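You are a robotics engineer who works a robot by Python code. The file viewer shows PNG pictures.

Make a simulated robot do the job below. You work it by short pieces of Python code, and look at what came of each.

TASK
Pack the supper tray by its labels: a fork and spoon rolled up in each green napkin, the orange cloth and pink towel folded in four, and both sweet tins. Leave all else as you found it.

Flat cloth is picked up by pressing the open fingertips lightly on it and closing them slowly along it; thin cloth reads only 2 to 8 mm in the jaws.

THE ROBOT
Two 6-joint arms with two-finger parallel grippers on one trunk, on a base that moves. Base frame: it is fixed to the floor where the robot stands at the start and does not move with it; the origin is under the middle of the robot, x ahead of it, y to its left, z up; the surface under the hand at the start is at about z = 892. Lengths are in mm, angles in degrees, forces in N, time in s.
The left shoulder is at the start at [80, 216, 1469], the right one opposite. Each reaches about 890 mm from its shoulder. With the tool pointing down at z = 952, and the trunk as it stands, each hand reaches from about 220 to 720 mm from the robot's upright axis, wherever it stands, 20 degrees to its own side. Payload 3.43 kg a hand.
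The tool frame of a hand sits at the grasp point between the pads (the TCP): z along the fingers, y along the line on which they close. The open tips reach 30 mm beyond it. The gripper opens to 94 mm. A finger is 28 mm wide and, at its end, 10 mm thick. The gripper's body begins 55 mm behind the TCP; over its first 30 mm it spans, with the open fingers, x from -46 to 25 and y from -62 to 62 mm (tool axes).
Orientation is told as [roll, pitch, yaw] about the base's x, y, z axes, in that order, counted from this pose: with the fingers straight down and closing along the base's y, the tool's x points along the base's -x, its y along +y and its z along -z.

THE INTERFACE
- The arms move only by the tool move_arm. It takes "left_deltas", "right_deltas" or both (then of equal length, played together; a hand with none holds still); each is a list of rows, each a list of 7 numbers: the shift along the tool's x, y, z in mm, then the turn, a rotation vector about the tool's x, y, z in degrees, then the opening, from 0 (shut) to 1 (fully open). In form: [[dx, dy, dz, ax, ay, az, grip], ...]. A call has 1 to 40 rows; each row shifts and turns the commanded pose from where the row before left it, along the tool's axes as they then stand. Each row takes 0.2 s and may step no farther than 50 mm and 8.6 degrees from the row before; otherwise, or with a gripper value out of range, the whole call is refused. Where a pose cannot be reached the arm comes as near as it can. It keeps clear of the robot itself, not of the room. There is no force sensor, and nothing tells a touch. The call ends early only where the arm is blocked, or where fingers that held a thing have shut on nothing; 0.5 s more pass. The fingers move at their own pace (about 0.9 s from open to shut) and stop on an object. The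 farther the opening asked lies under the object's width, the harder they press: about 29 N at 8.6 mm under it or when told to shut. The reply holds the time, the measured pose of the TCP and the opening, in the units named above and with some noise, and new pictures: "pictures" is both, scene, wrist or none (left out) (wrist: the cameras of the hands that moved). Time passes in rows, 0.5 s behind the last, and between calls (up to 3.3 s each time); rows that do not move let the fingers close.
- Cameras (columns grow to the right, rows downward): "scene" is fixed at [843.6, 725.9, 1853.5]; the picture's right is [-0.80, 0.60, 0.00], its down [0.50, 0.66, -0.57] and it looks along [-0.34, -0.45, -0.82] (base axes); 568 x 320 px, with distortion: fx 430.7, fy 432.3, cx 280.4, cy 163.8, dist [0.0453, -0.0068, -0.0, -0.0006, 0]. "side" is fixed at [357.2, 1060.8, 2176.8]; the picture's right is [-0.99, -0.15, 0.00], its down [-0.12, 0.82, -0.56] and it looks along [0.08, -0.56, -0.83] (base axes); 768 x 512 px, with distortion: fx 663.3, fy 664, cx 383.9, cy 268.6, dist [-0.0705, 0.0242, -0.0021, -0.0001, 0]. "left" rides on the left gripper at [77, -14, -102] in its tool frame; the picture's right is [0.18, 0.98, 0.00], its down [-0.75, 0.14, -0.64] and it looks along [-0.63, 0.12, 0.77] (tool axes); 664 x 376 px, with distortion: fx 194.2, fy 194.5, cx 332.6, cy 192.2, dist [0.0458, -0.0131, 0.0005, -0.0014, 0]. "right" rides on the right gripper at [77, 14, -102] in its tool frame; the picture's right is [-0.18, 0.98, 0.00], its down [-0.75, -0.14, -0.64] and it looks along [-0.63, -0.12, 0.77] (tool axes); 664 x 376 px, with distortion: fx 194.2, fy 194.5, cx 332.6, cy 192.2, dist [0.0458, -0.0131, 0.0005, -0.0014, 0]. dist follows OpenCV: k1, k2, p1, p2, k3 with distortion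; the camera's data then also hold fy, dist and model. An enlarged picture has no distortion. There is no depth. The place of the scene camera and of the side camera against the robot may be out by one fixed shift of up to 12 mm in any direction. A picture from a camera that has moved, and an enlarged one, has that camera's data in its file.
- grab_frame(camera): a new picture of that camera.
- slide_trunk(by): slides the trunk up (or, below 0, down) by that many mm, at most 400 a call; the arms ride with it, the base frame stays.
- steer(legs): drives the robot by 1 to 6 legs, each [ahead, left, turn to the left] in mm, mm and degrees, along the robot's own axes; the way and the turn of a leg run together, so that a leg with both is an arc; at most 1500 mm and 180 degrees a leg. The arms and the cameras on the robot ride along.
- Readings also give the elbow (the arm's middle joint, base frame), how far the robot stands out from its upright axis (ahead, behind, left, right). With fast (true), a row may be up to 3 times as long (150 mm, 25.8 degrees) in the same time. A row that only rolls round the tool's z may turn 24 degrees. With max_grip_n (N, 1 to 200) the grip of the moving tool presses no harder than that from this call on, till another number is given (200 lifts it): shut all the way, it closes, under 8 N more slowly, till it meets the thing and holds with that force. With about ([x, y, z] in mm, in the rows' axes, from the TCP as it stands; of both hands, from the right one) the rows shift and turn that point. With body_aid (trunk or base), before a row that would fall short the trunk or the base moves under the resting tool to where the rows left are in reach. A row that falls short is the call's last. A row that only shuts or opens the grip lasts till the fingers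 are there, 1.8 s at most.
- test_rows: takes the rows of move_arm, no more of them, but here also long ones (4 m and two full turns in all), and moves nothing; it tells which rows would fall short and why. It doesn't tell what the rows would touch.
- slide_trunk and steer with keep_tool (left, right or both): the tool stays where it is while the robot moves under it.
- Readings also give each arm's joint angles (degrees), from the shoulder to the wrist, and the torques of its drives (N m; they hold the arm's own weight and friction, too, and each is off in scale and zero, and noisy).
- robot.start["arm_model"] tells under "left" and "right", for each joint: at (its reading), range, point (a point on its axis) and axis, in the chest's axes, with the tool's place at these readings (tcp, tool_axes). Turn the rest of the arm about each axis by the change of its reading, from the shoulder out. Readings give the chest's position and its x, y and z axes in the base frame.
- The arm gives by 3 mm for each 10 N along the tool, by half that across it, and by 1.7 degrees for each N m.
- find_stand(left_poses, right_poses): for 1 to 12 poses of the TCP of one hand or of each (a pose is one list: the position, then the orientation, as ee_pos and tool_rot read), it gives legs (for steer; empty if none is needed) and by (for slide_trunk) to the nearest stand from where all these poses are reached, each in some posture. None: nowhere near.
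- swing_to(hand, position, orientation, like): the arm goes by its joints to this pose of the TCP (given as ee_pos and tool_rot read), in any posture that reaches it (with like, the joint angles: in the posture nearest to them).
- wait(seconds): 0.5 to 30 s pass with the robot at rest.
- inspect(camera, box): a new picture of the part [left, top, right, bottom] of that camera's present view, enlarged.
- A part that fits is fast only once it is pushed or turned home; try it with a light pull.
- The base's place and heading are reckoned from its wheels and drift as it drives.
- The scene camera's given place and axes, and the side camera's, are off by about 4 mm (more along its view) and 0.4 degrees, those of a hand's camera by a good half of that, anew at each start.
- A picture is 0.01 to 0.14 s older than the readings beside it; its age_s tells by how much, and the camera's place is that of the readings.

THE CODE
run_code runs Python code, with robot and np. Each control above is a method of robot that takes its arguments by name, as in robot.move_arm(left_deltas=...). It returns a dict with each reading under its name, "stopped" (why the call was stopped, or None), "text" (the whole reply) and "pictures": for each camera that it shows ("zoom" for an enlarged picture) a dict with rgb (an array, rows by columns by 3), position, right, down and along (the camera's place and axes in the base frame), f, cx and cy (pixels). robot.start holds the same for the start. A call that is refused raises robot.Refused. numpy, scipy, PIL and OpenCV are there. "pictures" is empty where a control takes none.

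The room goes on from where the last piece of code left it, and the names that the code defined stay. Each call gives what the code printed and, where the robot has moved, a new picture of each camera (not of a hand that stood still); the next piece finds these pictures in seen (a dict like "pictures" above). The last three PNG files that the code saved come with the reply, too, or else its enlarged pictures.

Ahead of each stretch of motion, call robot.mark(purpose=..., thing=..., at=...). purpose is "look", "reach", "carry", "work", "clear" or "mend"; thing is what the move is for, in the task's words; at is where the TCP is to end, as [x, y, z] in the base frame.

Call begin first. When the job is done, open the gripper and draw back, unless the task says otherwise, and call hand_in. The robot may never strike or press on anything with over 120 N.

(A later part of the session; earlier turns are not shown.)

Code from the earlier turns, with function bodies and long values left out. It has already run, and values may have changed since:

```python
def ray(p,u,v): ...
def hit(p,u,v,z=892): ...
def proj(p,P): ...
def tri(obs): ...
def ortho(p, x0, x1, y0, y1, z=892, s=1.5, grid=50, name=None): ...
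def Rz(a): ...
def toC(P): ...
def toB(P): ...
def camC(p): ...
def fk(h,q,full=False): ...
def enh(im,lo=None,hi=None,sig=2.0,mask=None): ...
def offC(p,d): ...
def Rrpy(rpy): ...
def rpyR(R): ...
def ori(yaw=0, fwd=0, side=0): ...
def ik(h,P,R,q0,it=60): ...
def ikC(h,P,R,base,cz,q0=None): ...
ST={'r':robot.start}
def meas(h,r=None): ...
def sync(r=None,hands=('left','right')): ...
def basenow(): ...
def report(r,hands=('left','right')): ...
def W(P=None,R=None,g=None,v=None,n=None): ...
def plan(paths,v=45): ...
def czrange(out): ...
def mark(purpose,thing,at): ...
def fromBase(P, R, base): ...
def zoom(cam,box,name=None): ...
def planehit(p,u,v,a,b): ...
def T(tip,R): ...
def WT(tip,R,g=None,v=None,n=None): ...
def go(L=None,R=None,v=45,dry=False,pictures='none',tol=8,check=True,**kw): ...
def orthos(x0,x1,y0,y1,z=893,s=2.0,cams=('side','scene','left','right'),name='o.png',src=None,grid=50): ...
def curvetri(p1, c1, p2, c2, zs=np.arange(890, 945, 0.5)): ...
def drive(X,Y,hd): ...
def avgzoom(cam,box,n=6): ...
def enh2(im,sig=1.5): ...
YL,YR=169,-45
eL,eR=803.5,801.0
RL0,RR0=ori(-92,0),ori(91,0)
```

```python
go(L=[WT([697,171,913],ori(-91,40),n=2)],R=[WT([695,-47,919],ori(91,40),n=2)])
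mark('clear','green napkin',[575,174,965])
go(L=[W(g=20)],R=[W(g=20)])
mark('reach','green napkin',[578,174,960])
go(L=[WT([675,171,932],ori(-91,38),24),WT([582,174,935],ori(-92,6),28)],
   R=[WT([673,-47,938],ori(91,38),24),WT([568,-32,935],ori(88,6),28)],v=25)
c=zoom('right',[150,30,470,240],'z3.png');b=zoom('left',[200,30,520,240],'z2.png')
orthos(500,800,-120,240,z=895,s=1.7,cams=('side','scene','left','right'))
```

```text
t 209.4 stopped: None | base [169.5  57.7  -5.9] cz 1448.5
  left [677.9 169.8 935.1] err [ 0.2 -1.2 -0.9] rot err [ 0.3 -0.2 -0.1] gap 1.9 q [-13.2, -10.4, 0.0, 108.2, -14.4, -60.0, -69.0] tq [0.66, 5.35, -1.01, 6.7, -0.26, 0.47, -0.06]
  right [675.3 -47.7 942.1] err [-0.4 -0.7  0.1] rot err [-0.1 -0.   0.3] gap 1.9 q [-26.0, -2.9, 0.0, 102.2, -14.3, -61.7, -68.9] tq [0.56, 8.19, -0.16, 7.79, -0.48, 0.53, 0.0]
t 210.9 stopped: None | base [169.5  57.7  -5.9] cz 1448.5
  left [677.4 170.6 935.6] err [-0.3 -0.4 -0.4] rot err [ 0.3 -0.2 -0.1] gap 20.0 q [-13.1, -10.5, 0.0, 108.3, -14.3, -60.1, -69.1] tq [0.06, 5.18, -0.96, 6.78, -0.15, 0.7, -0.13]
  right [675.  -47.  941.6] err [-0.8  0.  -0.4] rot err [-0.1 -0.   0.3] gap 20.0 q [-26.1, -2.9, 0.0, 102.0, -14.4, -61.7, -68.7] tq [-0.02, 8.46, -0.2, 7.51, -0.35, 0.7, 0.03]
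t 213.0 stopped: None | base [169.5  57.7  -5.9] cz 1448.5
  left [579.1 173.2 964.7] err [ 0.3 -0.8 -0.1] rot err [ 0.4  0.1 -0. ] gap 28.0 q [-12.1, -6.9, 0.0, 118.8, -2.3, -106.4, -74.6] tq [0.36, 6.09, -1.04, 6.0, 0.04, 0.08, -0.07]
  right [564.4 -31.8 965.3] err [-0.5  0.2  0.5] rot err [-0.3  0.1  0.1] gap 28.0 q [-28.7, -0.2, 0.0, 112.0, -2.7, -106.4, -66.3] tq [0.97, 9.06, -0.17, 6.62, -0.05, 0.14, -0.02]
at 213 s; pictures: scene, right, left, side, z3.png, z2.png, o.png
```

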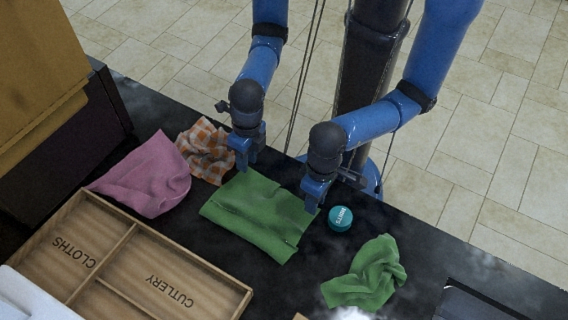

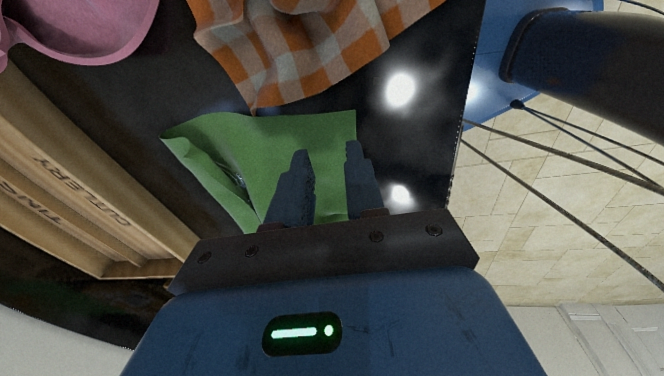

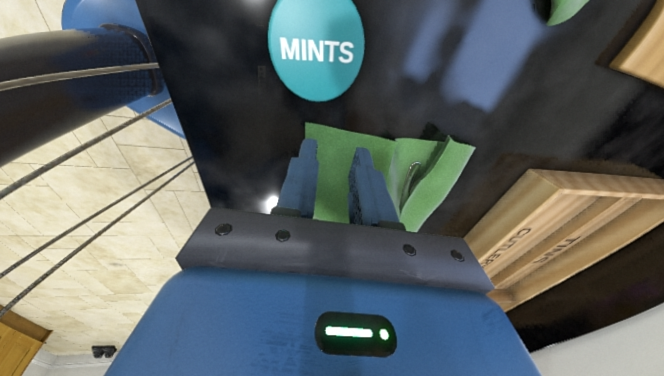

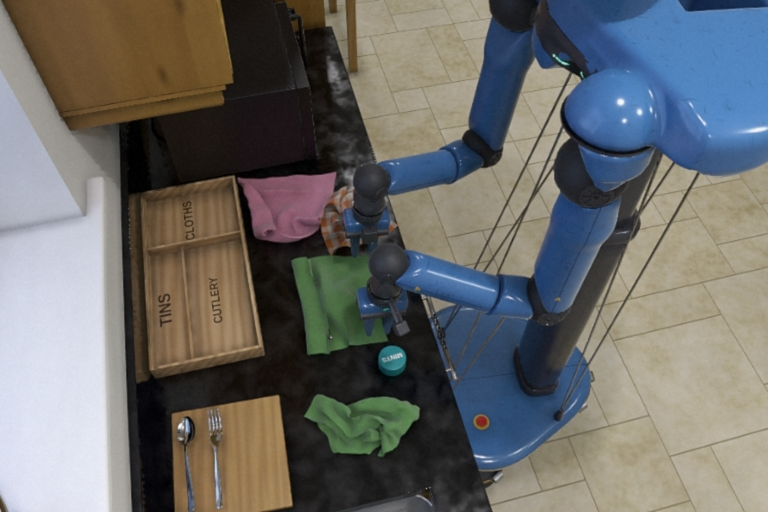

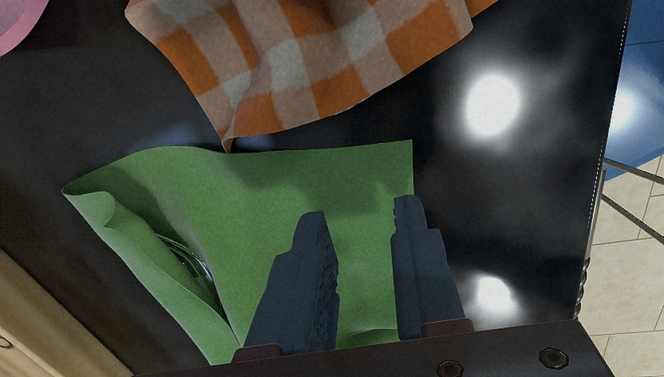

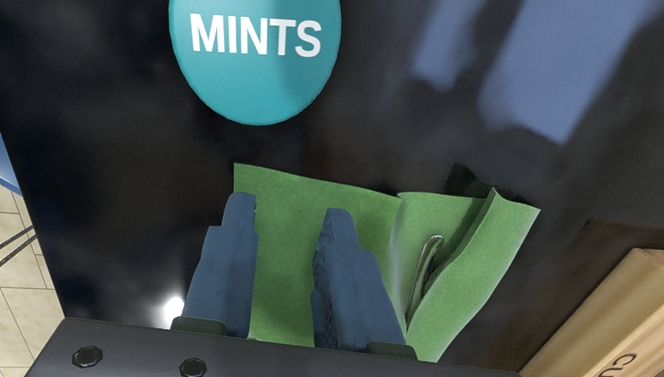

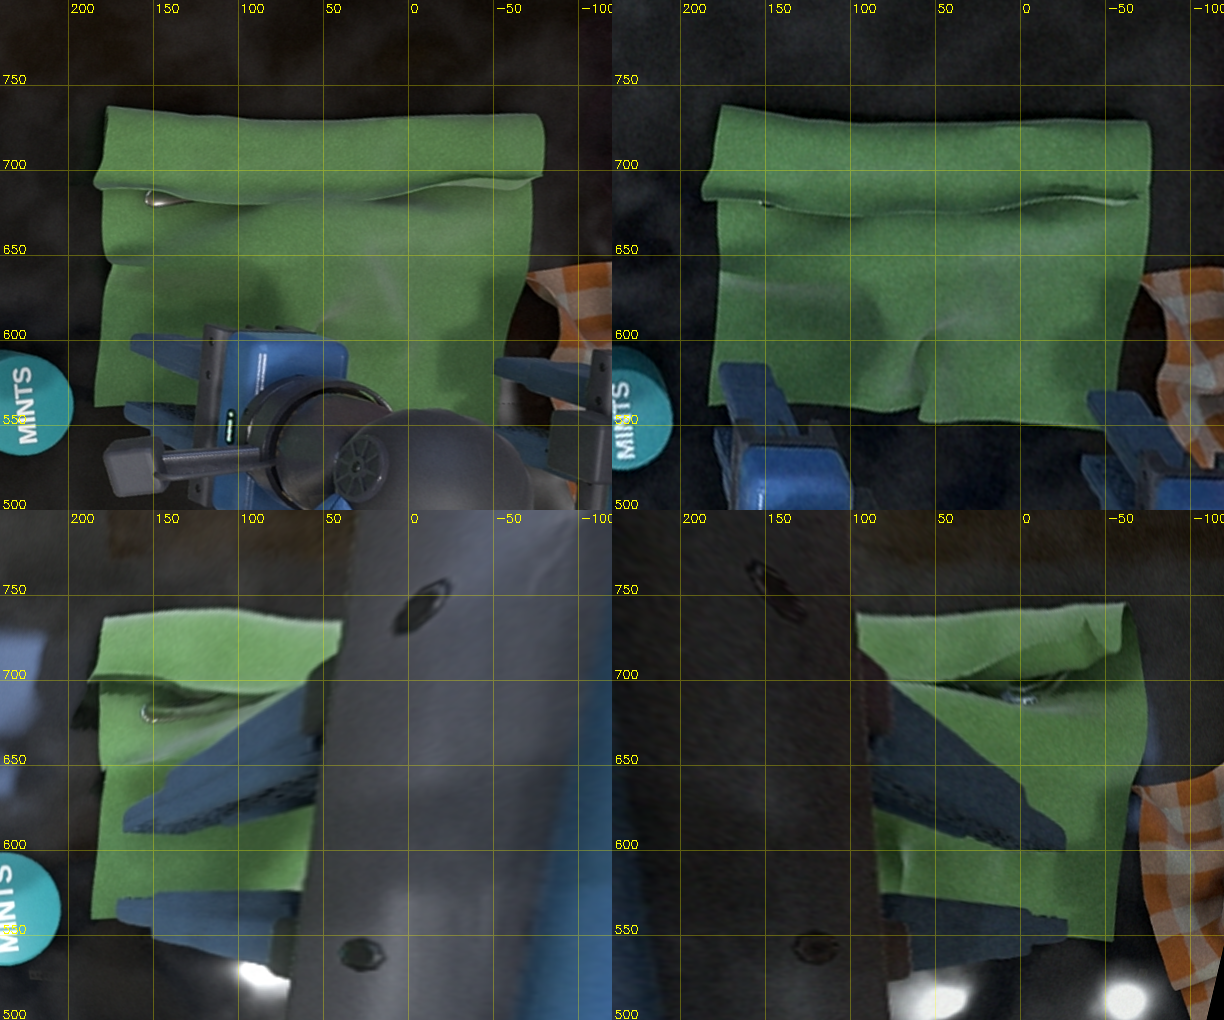

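```python
RL0,RR0=ori(-92,0),ori(88,0)
go(L=[WT([578,169,891.3],RL0,28,v=18)],R=[WT([564,-38,891.3],RR0,28,v=18)])
mark('work','green napkin',[750,166,942])
go(L=[WT([590,169,891.5],RL0,0,n=3),W(n=2)],R=[WT([576,-38,891.5],RR0,0,n=3),W(n=2)])
assert min(ST['r']['left_finger_gap'],ST['r']['right_finger_gap'])>0.7
go(L=[WT([603,169,925],ori(-92,3)),WT([632,168,955],ori(-91,5)),WT([675,167,965],ori(-90,2)),WT([718,166,948],ori(-89,-3)),WT([748,166,912],ori(-88,-6))],
   R=[WT([590,-39,928],ori(88,3)),WT([625,-42,965],ori(89,5)),WT([678,-44,980],ori(90,2)),WT([732,-45,957],ori(91,0)),WT([766,-45,912],ori(92,-2))],v=26)
c=zoom('right',[230,40,510,230],'z3.png');b=zoom('left',[150,40,430,230],'z2.png')
orthos(560,850,-120,240,z=903,s=1.7,cams=('side','scene'))
```

```text
t 214.2 stopped: None | base [169.4  57.8  -5.9] cz 1448.6
  left [578.2 168.1 923.4] err [ 0.2 -0.9  2.1] rot err [ 0.2 -0.3 -0. ] gap 27.8 q [-11.7, -4.9, 0.0, 109.4, -0.3, -104.4, -74.3] tq [-0.49, 4.18, -0.93, 4.31, 0.21, -0.13, -0.03]
  right [563.8 -38.1 923.2] err [-0.2 -0.1  1.9] rot err [-0.1  0.2  0.1] gap 28.0 q [-26.3, 1.3, 0.0, 102.7, 0.0, -104.2, -67.8] tq [-0.02, 7.75, -0.2, 5.44, -0.17, -0.26, 0.05]
t 215.5 stopped: None | base [169.5  57.7  -5.9] cz 1448.5
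  left [590.1 167.9 923.5] err [ 0.1 -1.1  2. ] rot err [ 0.3 -0.  -0. ] gap 0.0 q [-11.1, -3.0, 0.0, 107.5, -0.3, -104.6, -74.9] tq [0.2, 5.28, -1.1, 4.62, 0.24, 0.16, -0.15]
  right [575.6 -38.  923.3] err [-0.4  0.   1.8] rot err [-0.1  0.1  0.1] gap 0.0 q [-25.8, 2.9, 0.0, 100.8, -0.1, -103.9, -68.4] tq [0.09, 8.07, -0.14, 6.1, -0.02, -0.05, 0.02]
Traceback (most recent call last):
  File "code80", line 6, in <module>
    assert min(ST['r']['left_finger_gap'],ST['r']['right_finger_gap'])>0.7
           ^^^^^^^^^^^^^^^^^^^^^^^^^^^^^^^^^^^^^^^^^^^^^^^^^^^^^^^^^^^^^^^
AssertionError
at 216 s; pictures: scene, right, left, side
```

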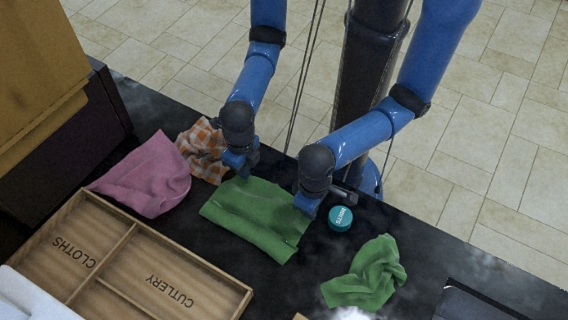

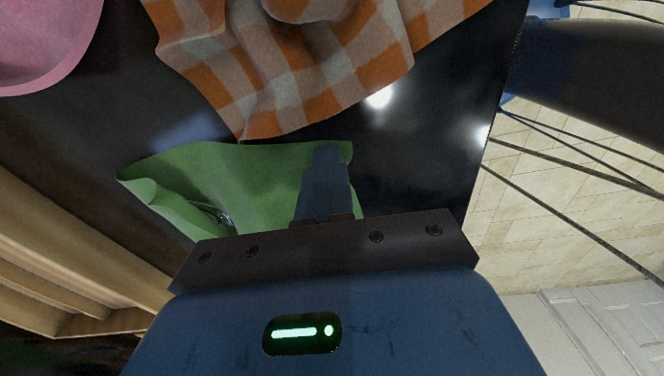

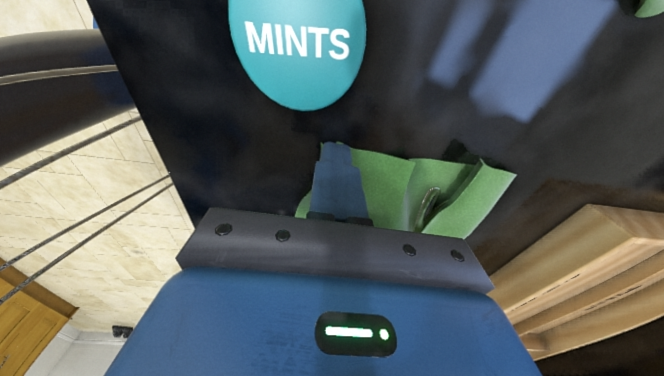

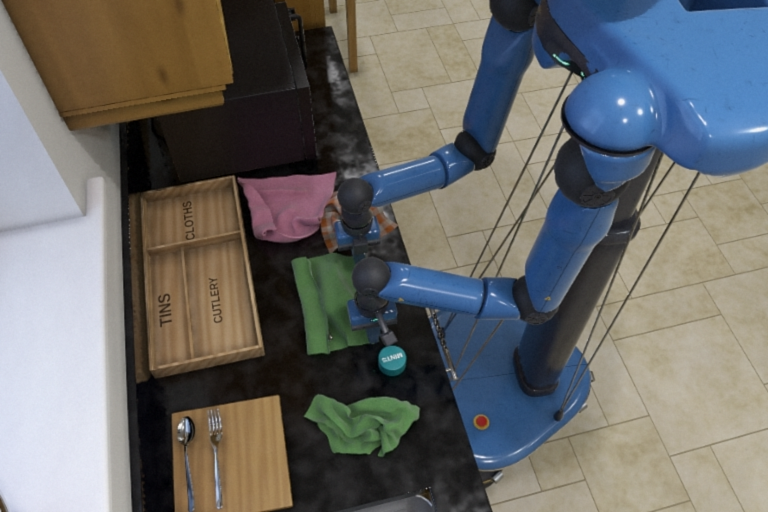

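```python
c=zoom('right',[260,100,420,220],'z3.png');b=zoom('left',[270,100,430,220],'z2.png')
orthos(500,760,-120,240,z=893,s=1.7,cams=('side','scene','left','right'))
```

```text
at 216 s; pictures: z3.png, z2.png, o.png
```

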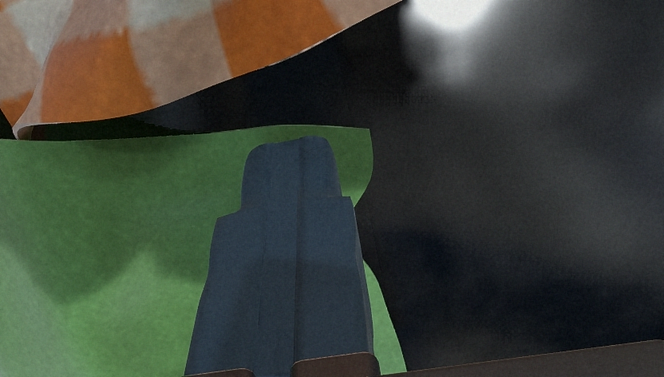

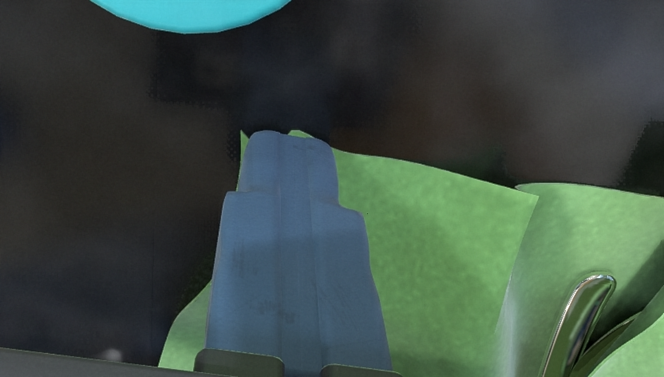

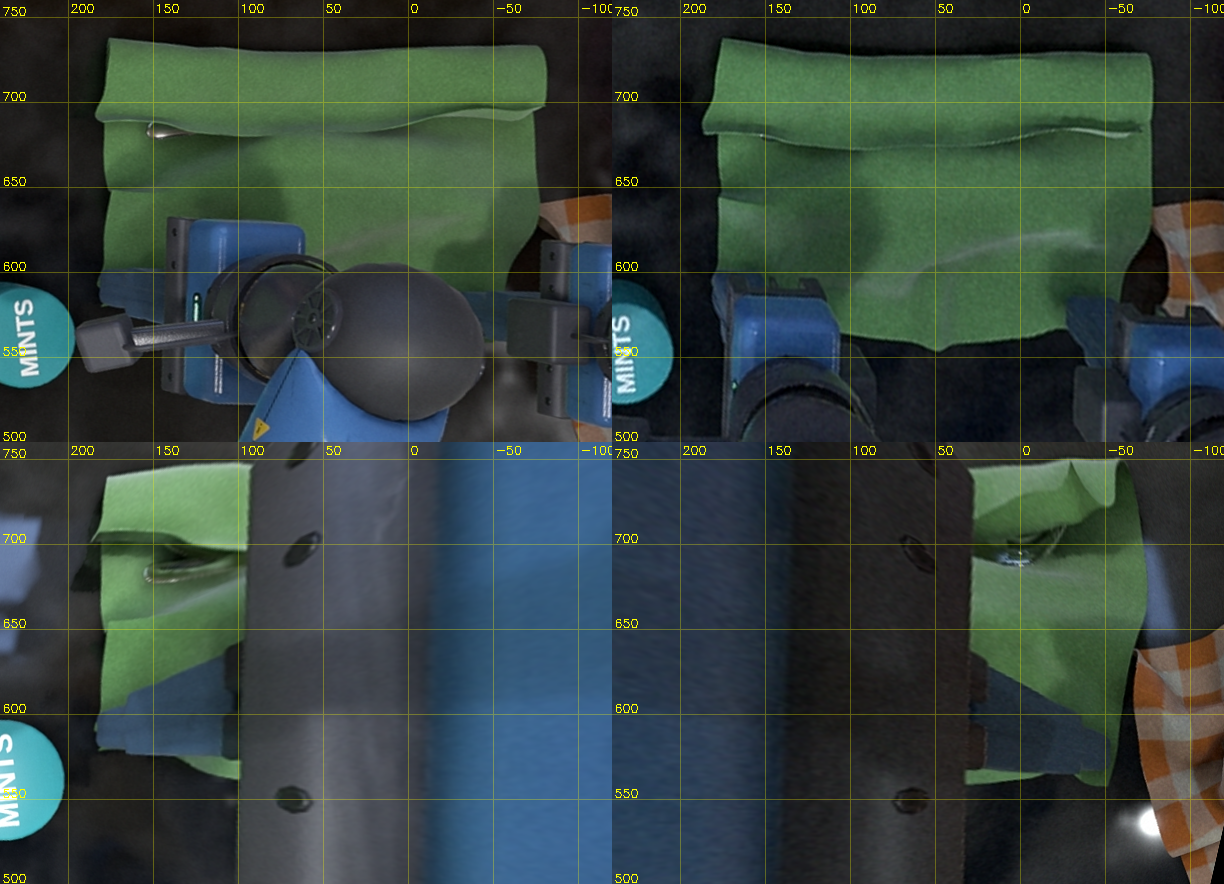

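```python
mark('mend','green napkin',[583,169,922])
go(L=[WT([582,168,892.2],RL0,38,n=2),W(n=1)],R=[WT([568,-37,892.2],RR0,38,n=2),W(n=1)])
c=zoom('right',[260,100,420,220],'z3.png');b=zoom('left',[270,100,430,220],'z2.png')
go(L=[W(g=0)],R=[W(g=0)],max_grip_n=6)
orthos(500,760,-120,240,z=893,s=1.7,cams=('side','scene','left','right'))
```

```text
t 216.4 stopped: None | base [169.4  57.8  -5.9] cz 1448.5
  left [582.2 167.2 923.2] err [ 0.2 -0.8  1. ] rot err [ 0.1 -0.3 -0. ] gap 37.9 q [-11.5, -4.3, 0.0, 108.8, -0.1, -104.3, -74.4] tq [0.29, 4.59, -0.7, 4.42, 0.03, -0.03, -0.07]
  right [568.  -36.9 923.3] err [0.  0.1 1.1] rot err [-0.1 -0.1  0.1] gap 37.8 q [-26.3, 1.9, 0.0, 102.1, -0.1, -103.9, -67.9] tq [0.68, 7.78, -0.12, 6.41, -0.03, -0.29, -0.02]
t 219.3 stopped: None | base [169.5  57.7  -5.9] cz 1448.5
  left [582.6 166.9 923.5] err [ 0.6 -1.1  1.3] rot err [ 0.5 -0.2  0.1] gap 9.9 q [-11.8, -4.2, 0.0, 108.7, -0.5, -104.5, -74.2] tq [-0.15, 4.72, -0.85, 3.87, 0.18, -0.13, -0.06]
  right [567.5 -36.8 923.5] err [-0.5  0.2  1.3] rot err [-0.1  0.1  0.1] gap 1.6 q [-26.3, 1.8, 0.0, 102.1, 0.0, -104.1, -67.8] tq [0.27, 8.36, -0.14, 5.76, -0.03, -0.15, -0.01]
at 220 s; pictures: scene, right, left, side, z3.png, z2.png, o.png
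```

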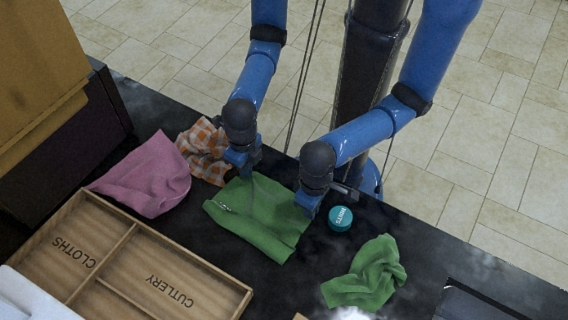

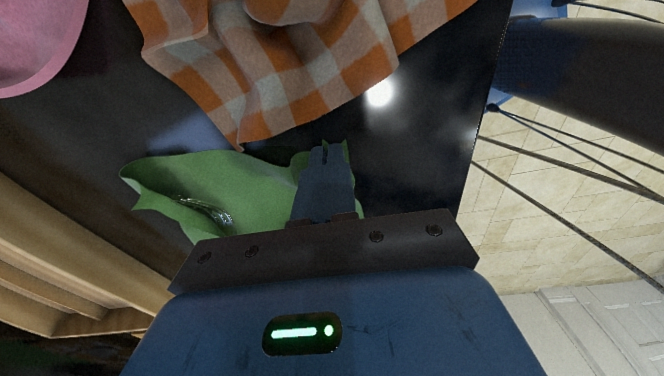

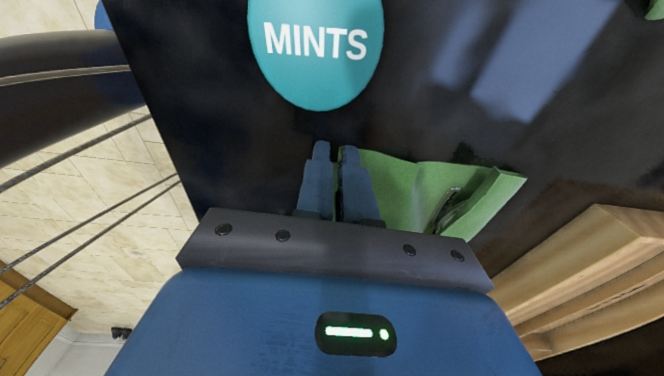

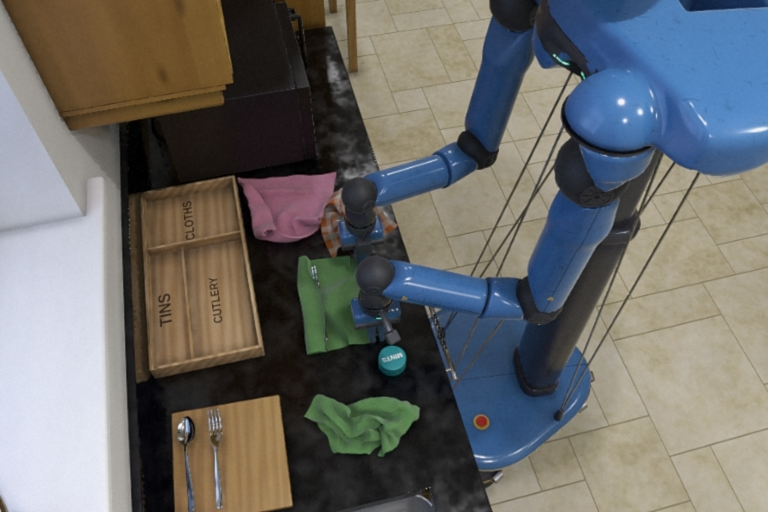

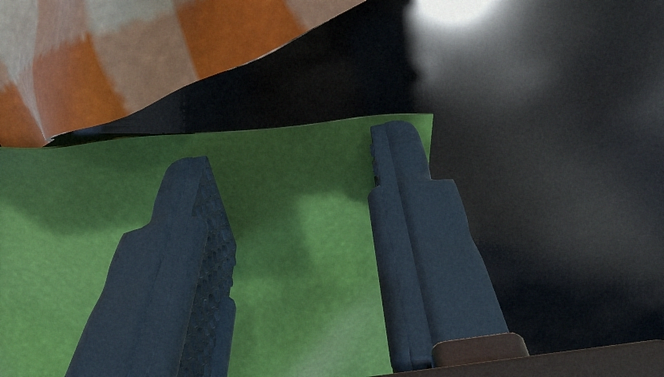

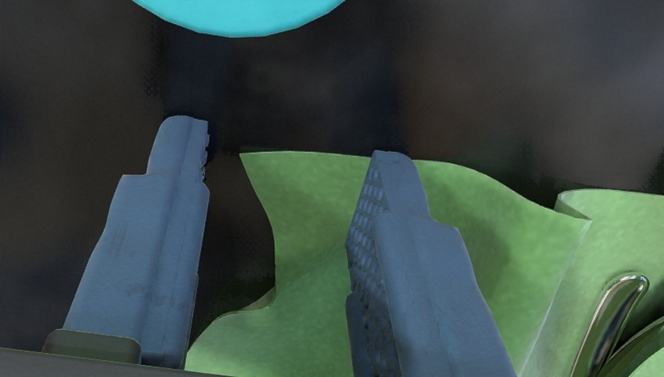

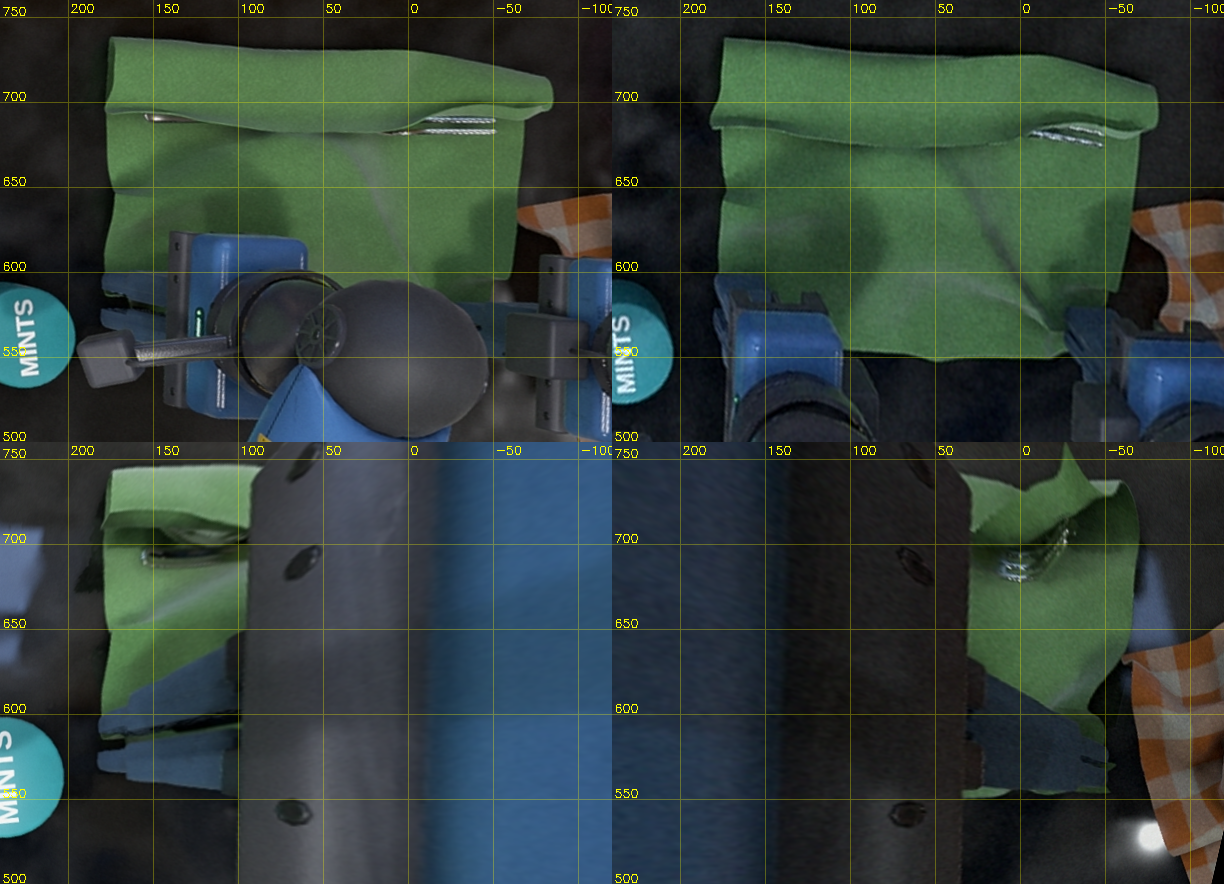

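```python
mark('work','green napkin',[750,166,942])
go(L=[WT([586,168,892.5],RL0,0,n=1),W(n=2)],R=[WT([572,-37,892.5],RR0,0,n=1),W(n=2)],max_grip_n=25)
assert min(ST['r']['left_finger_gap'],ST['r']['right_finger_gap'])>0.7
go(L=[WT([600,168,925],ori(-92,3)),WT([632,167,955],ori(-91,5)),WT([672,166,966],ori(-90,2))],
   R=[WT([588,-38,928],ori(88,3)),WT([625,-41,965],ori(89,5)),WT([672,-43,978],ori(90,2))],v=26)
c=zoom('right',[230,40,510,230],'z3.png');b=zoom('left',[150,40,430,230],'z2.png');a=zoom('scene',[185,150,345,290],'z1.png')
```

```text
t 221.1 stopped: None | base [169.5  57.7  -5.9] cz 1448.5
  left [586.1 166.8 923.8] err [ 0.1 -1.2  1.3] rot err [ 0.1 -0.1 -0. ] gap 6.6 q [-11.4, -3.7, 0.0, 108.3, -0.1, -104.6, -74.6] tq [-0.07, 5.61, -0.98, 3.97, 0.11, 0.1, -0.06]
  right [571.1 -37.3 923.6] err [-0.9 -0.3  1.1] rot err [ 0.  0. -0.] gap 1.6 q [-26.1, 2.3, 0.0, 101.7, 0.0, -104.0, -68.0] tq [0.21, 9.33, -0.09, 6.7, -0.07, -0.08, 0.01]
t 222.9 stopped: None | base [169.6  57.7  -5.9] cz 1448.5
  left [671.1 165.4 995.6] err [ 0.2 -0.6 -0.4] rot err [0.5 0.  0.2] gap 1.9 q [-8.5, 10.5, 0.0, 104.6, -1.1, -113.4, -75.7] tq [-0.1, 10.16, -1.08, 6.18, -0.07, 0.09, -0.08]
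  right [ 671.4  -42.7 1007.9] err [ 0.4  0.3 -0.1] rot err [0.1 0.1 0.2] gap 1.6 q [-21.4, 18.5, 0.0, 95.6, -0.5, -112.3, -75.0] tq [-0.03, 14.11, -0.11, 7.03, -0.12, 0.07, 0.04]
at 223 s; pictures: scene, right, left, side, z3.png, z2.png, z1.png
```

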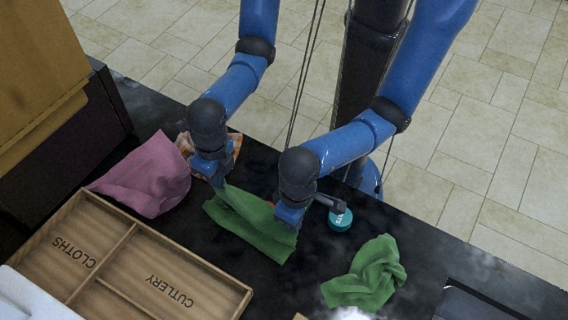

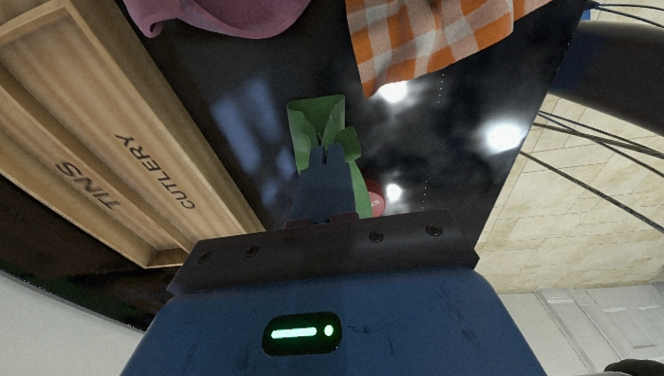

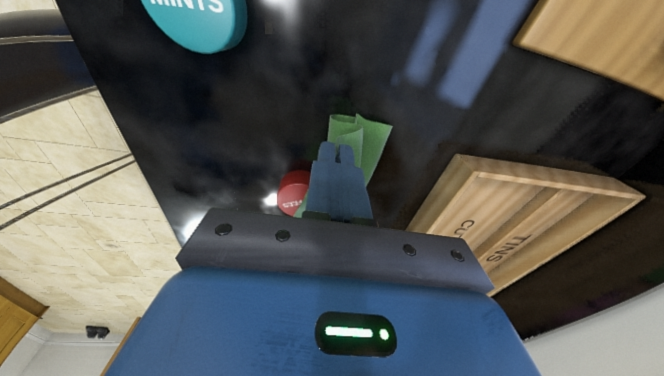

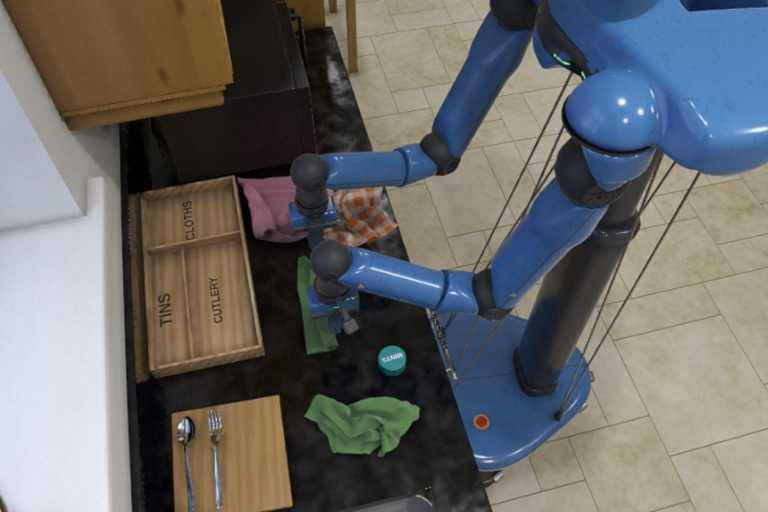

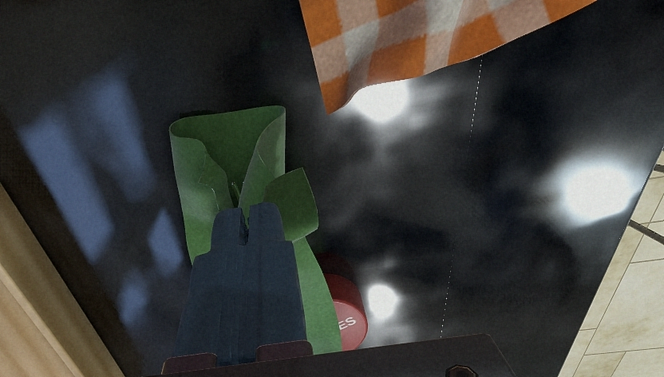

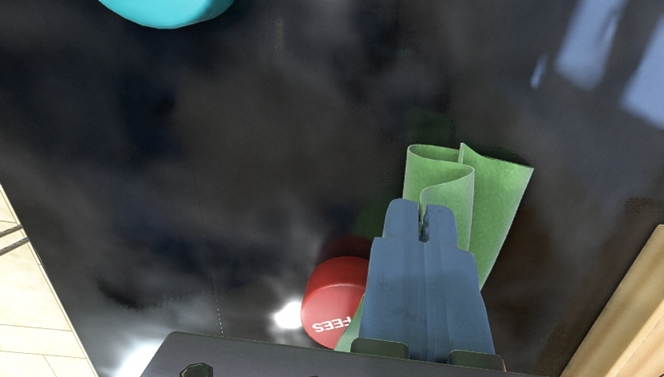

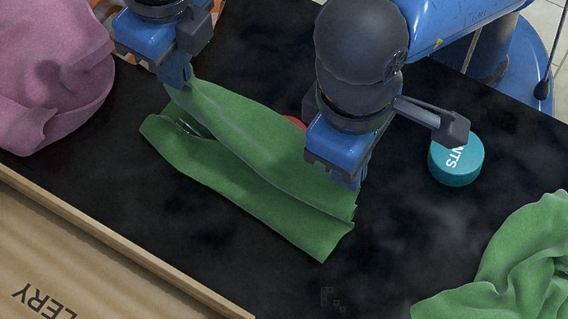

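```python
go(L=[WT([722,166,950],ori(-89,-5)),WT([758,166,912],ori(-88,-14))],
   R=[WT([728,-45,957],ori(91,-5)),WT([762,-45,912],ori(92,-14))],v=24)
c=zoom('right',[230,40,510,230],'z3.png');b=zoom('left',[150,40,430,230],'z2.png')
orthos(600,850,-120,240,z=903,s=1.7,cams=('side','scene'))
```

```text
t 224.9 stopped: None | base [169.4  57.8  -5.9] cz 1448.5
  left [765.4 165.  940.8] err [ 0.2 -1.  -0.3] rot err [ 0.4 -0.2  0.2] gap 1.9 q [-4.5, 34.3, 0.0, 56.9, 2.2, -104.9, -76.8] tq [0.11, 16.1, -1.53, 6.27, 0.09, -0.37, -0.08]
  right [769.1 -44.7 941.7] err [-0.2  0.3  0.6] rot err [-0.1 -0.3  0.2] gap 1.6 q [-17.4, 50.2, 0.0, 27.4, 2.6, -91.1, -81.0] tq [0.17, 21.31, -0.06, 6.61, -0.06, -0.44, 0.05]
at 225 s; pictures: scene, right, left, side, z3.png, z2.png, o.png
```

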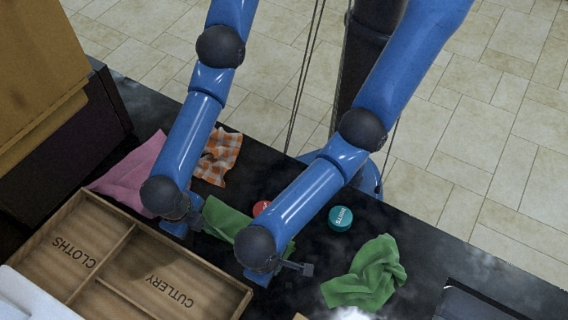

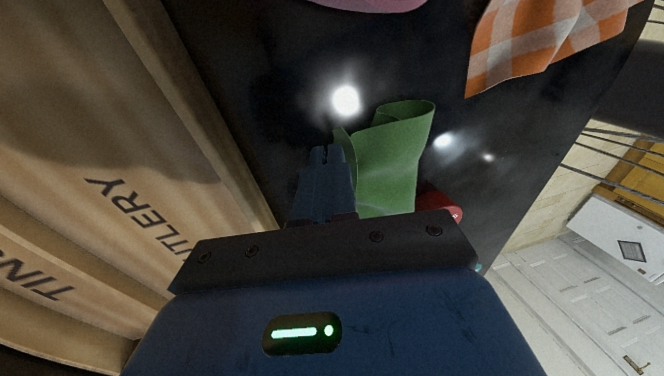

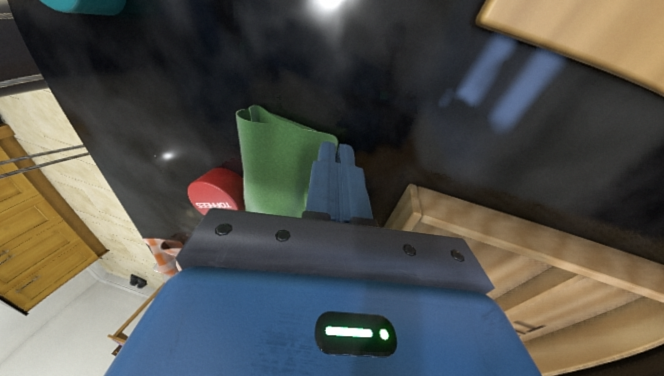

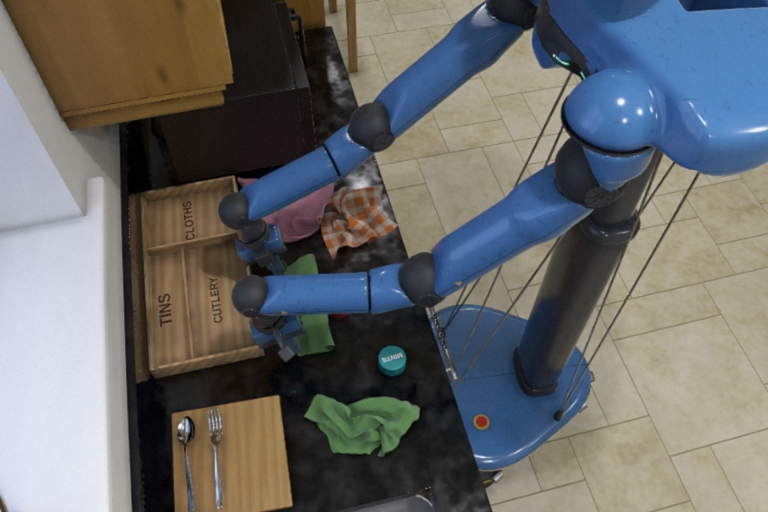

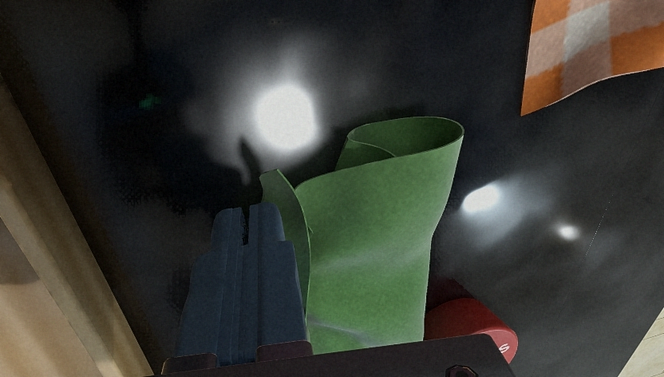

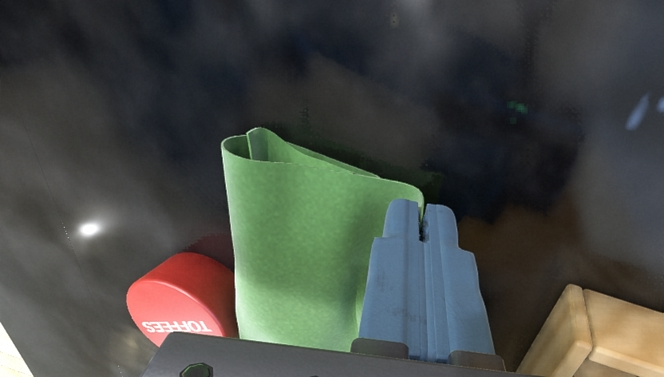

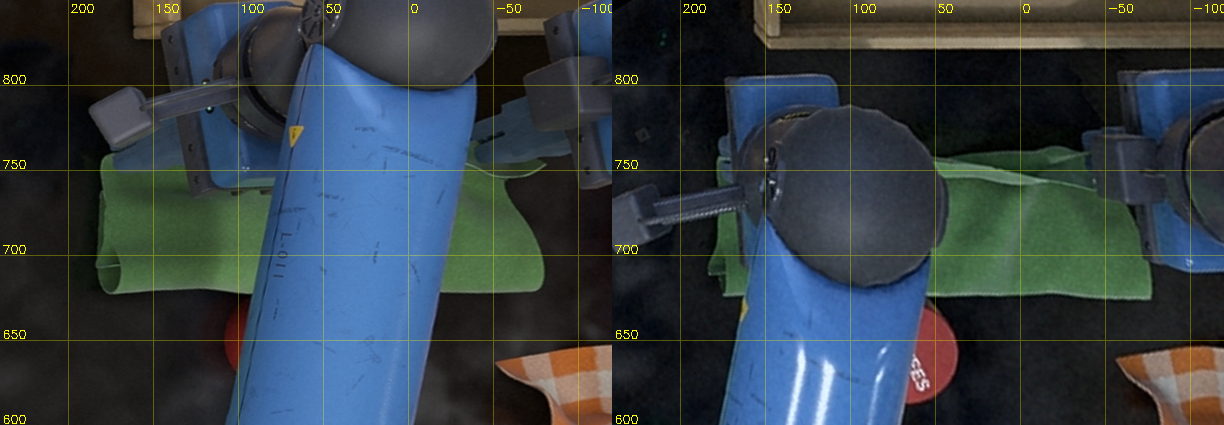

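```python
go(L=[WT([764,166,906],ori(-88,-14),n=1)],R=[WT([767,-45,906],ori(92,-14),n=1)])
mark('clear','green napkin',[710,175,975])
go(L=[W(g=26)],R=[W(g=26)])
go(L=[WT([776,167,935],ori(-88,-10),30),WT([712,178,948],ori(-90,0),70)],
   R=[WT([779,-47,935],ori(92,-8),30),WT([708,-72,948],ori(90,0),70)],v=25)
c=zoom('right',[200,60,480,250],'z3.png');b=zoom('left',[190,60,470,250],'z2.png')
orthos(600,850,-120,240,z=900,s=1.7,cams=('side','scene','left','right'))
```

```text
t 225.8 stopped: None | base [169.5  57.7  -5.9] cz 1449.9
  left [771.2 165.6 934. ] err [-0.1 -0.4 -1.1] rot err [ 0.4 -0.1  0.2] gap 1.9 q [-4.4, 35.7, 0.0, 53.1, 2.2, -102.5, -77.1] tq [0.03, 17.65, -0.82, 5.5, 0.12, -0.33, -0.07]
  right [772.5 -44.2 936.5] err [-1.8  0.8  1.4] rot err [-0.1 -0.1  0.2] gap 1.6 q [-17.4, 57.3, 0.0, 11.6, 2.7, -82.5, -81.5] tq [0.2, 22.82, -0.16, 6.12, -0.04, -0.41, 0.05]
t 226.9 stopped: None | base [169.5  57.7  -5.9] cz 1449.9
  left [771.6 165.3 934.6] err [ 0.3 -0.7 -0.5] rot err [ 0.4 -0.2  0.2] gap 25.9 q [-4.4, 35.8, 0.0, 53.0, 2.2, -102.5, -77.1] tq [0.0, 17.06, -1.05, 5.53, 0.15, -0.41, -0.08]
  right [772.4 -44.8 936.7] err [-1.9  0.2  1.6] rot err [ 0.  -0.1  0.2] gap 25.6 q [-17.3, 57.4, 0.0, 11.4, 2.7, -82.4, -81.5] tq [0.16, 22.48, -0.19, 5.86, 0.03, -0.37, 0.01]
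t 228.9 stopped: None | base [169.4  57.8  -5.9] cz 1448.5
  left [712.4 176.7 977.1] err [ 0.4 -1.3 -0.9] rot err [ 0.4  0.  -0. ] gap 70.2 q [-5.5, 16.4, 0.0, 93.1, -0.4, -109.5, -78.6] tq [0.62, 12.65, -1.11, 5.92, 0.13, -0.17, -0.09]
  right [705.9 -71.8 979.8] err [-2.1  0.2  1.8] rot err [0.  0.  0.4] gap 69.9 q [-16.9, 22.6, 0.0, 84.3, -0.1, -106.8, -79.6] tq [0.18, 16.08, -0.19, 6.83, -0.04, -0.16, 0.03]
at 229 s; pictures: scene, right, left, side, z3.png, z2.png, o.png
```

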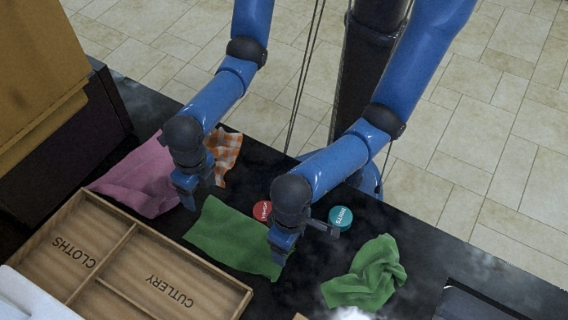

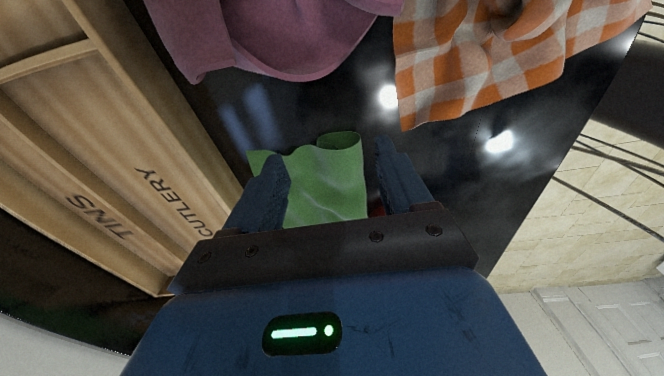

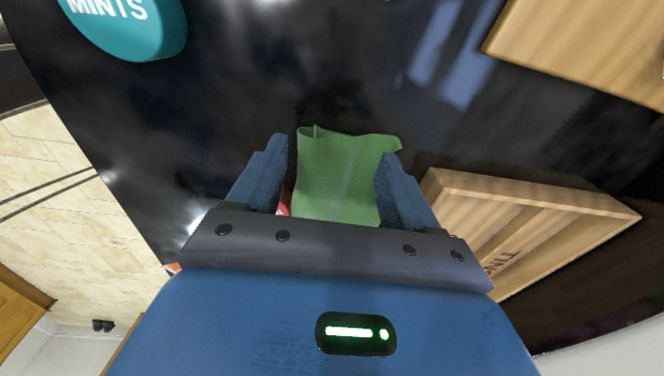

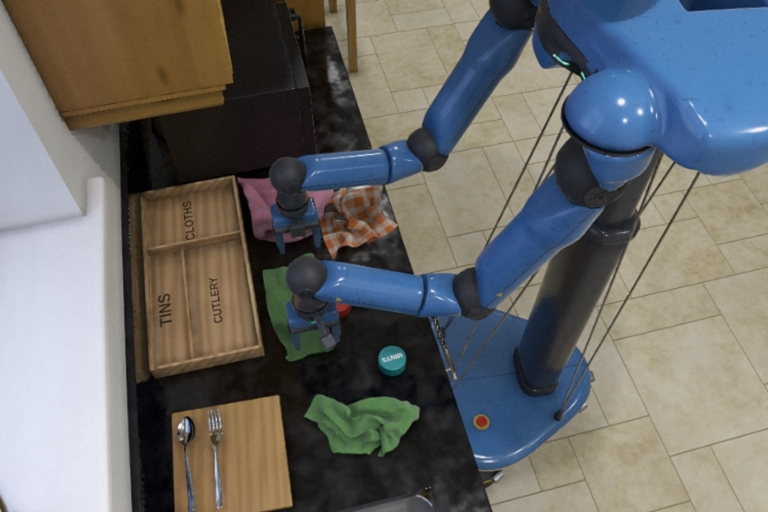

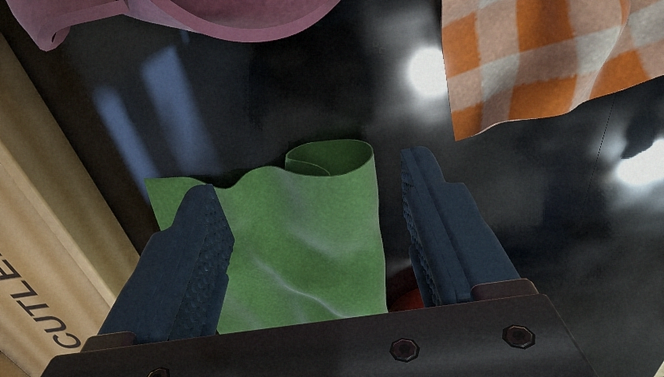

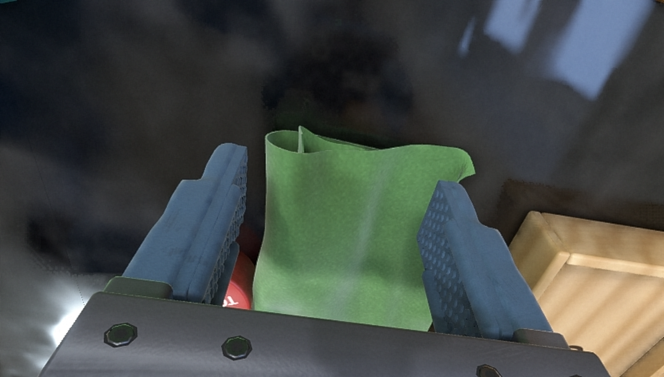

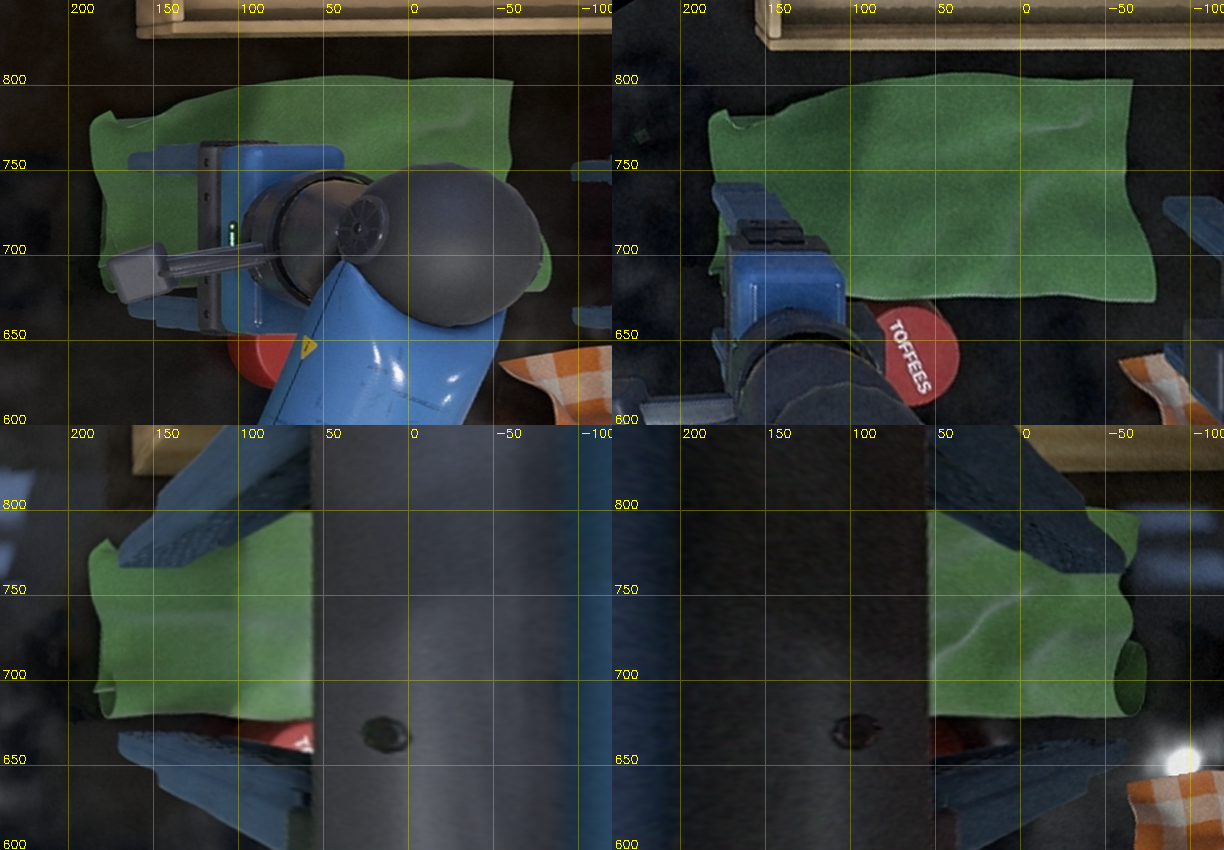

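```python
sync()
RL0,RR0=ori(-90,0),ori(90,0)
mark('reach','rolled napkin',[706,174,922])
go(L=[WT([706,174,892.3],RL0,66,v=18)],R=[WT([702,-62,892.3],RR0,60,v=18)])
go(L=[WT([705,173,892.5],RL0,0,n=4),W(n=2)],R=[WT([703,-61,892.5],RR0,0,n=4),W(n=2)],max_grip_n=15)
c=zoom('right',[200,60,480,250],'z3.png');b=zoom('left',[190,60,470,250],'z2.png')
orthos(600,850,-120,240,z=903,s=1.7,cams=('side','scene'))
```

```text
t 230.2 stopped: None | base [169.5  57.7  -5.9] cz 1448.5
  left [706.  174.4 923.5] err [-0.   0.4  1.2] rot err [-0.  -0.1 -0. ] gap 67.2 q [-5.8, 14.3, 0.0, 86.3, 0.0, -100.5, -78.2] tq [0.67, 10.82, -1.16, 6.03, 0.15, -0.08, -0.13]
  right [702.4 -62.1 923.2] err [ 0.4 -0.1  0.9] rot err [-0.1  0.  -0.1] gap 59.8 q [-18.1, 21.7, 0.0, 75.4, -0.1, -97.2, -77.9] tq [0.59, 14.18, -0.15, 6.52, -0.02, -0.04, -0.01]
t 238.6 stopped: None | base [169.5  57.7  -5.9] cz 1448.5
  left [705.1 173.4 923.7] err [0.1 0.4 1.2] rot err [-0.3 -0.1  0. ] gap 6.9 q [-5.8, 14.2, 0.0, 86.5, 0.3, -100.6, -78.1] tq [0.04, 11.9, -1.22, 5.94, 0.06, -0.07, -0.11]
  right [703.5 -61.5 923.2] err [ 0.5 -0.5  0.7] rot err [-0.1 -0.2 -0.1] gap 6.9 q [-18.1, 21.8, 0.0, 75.4, -0.1, -97.0, -77.8] tq [0.17, 14.24, -0.12, 6.24, 0.0, -0.07, 0.0]
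at 239 s; pictures: scene, right, left, side, z3.png, z2.png, o.png
```

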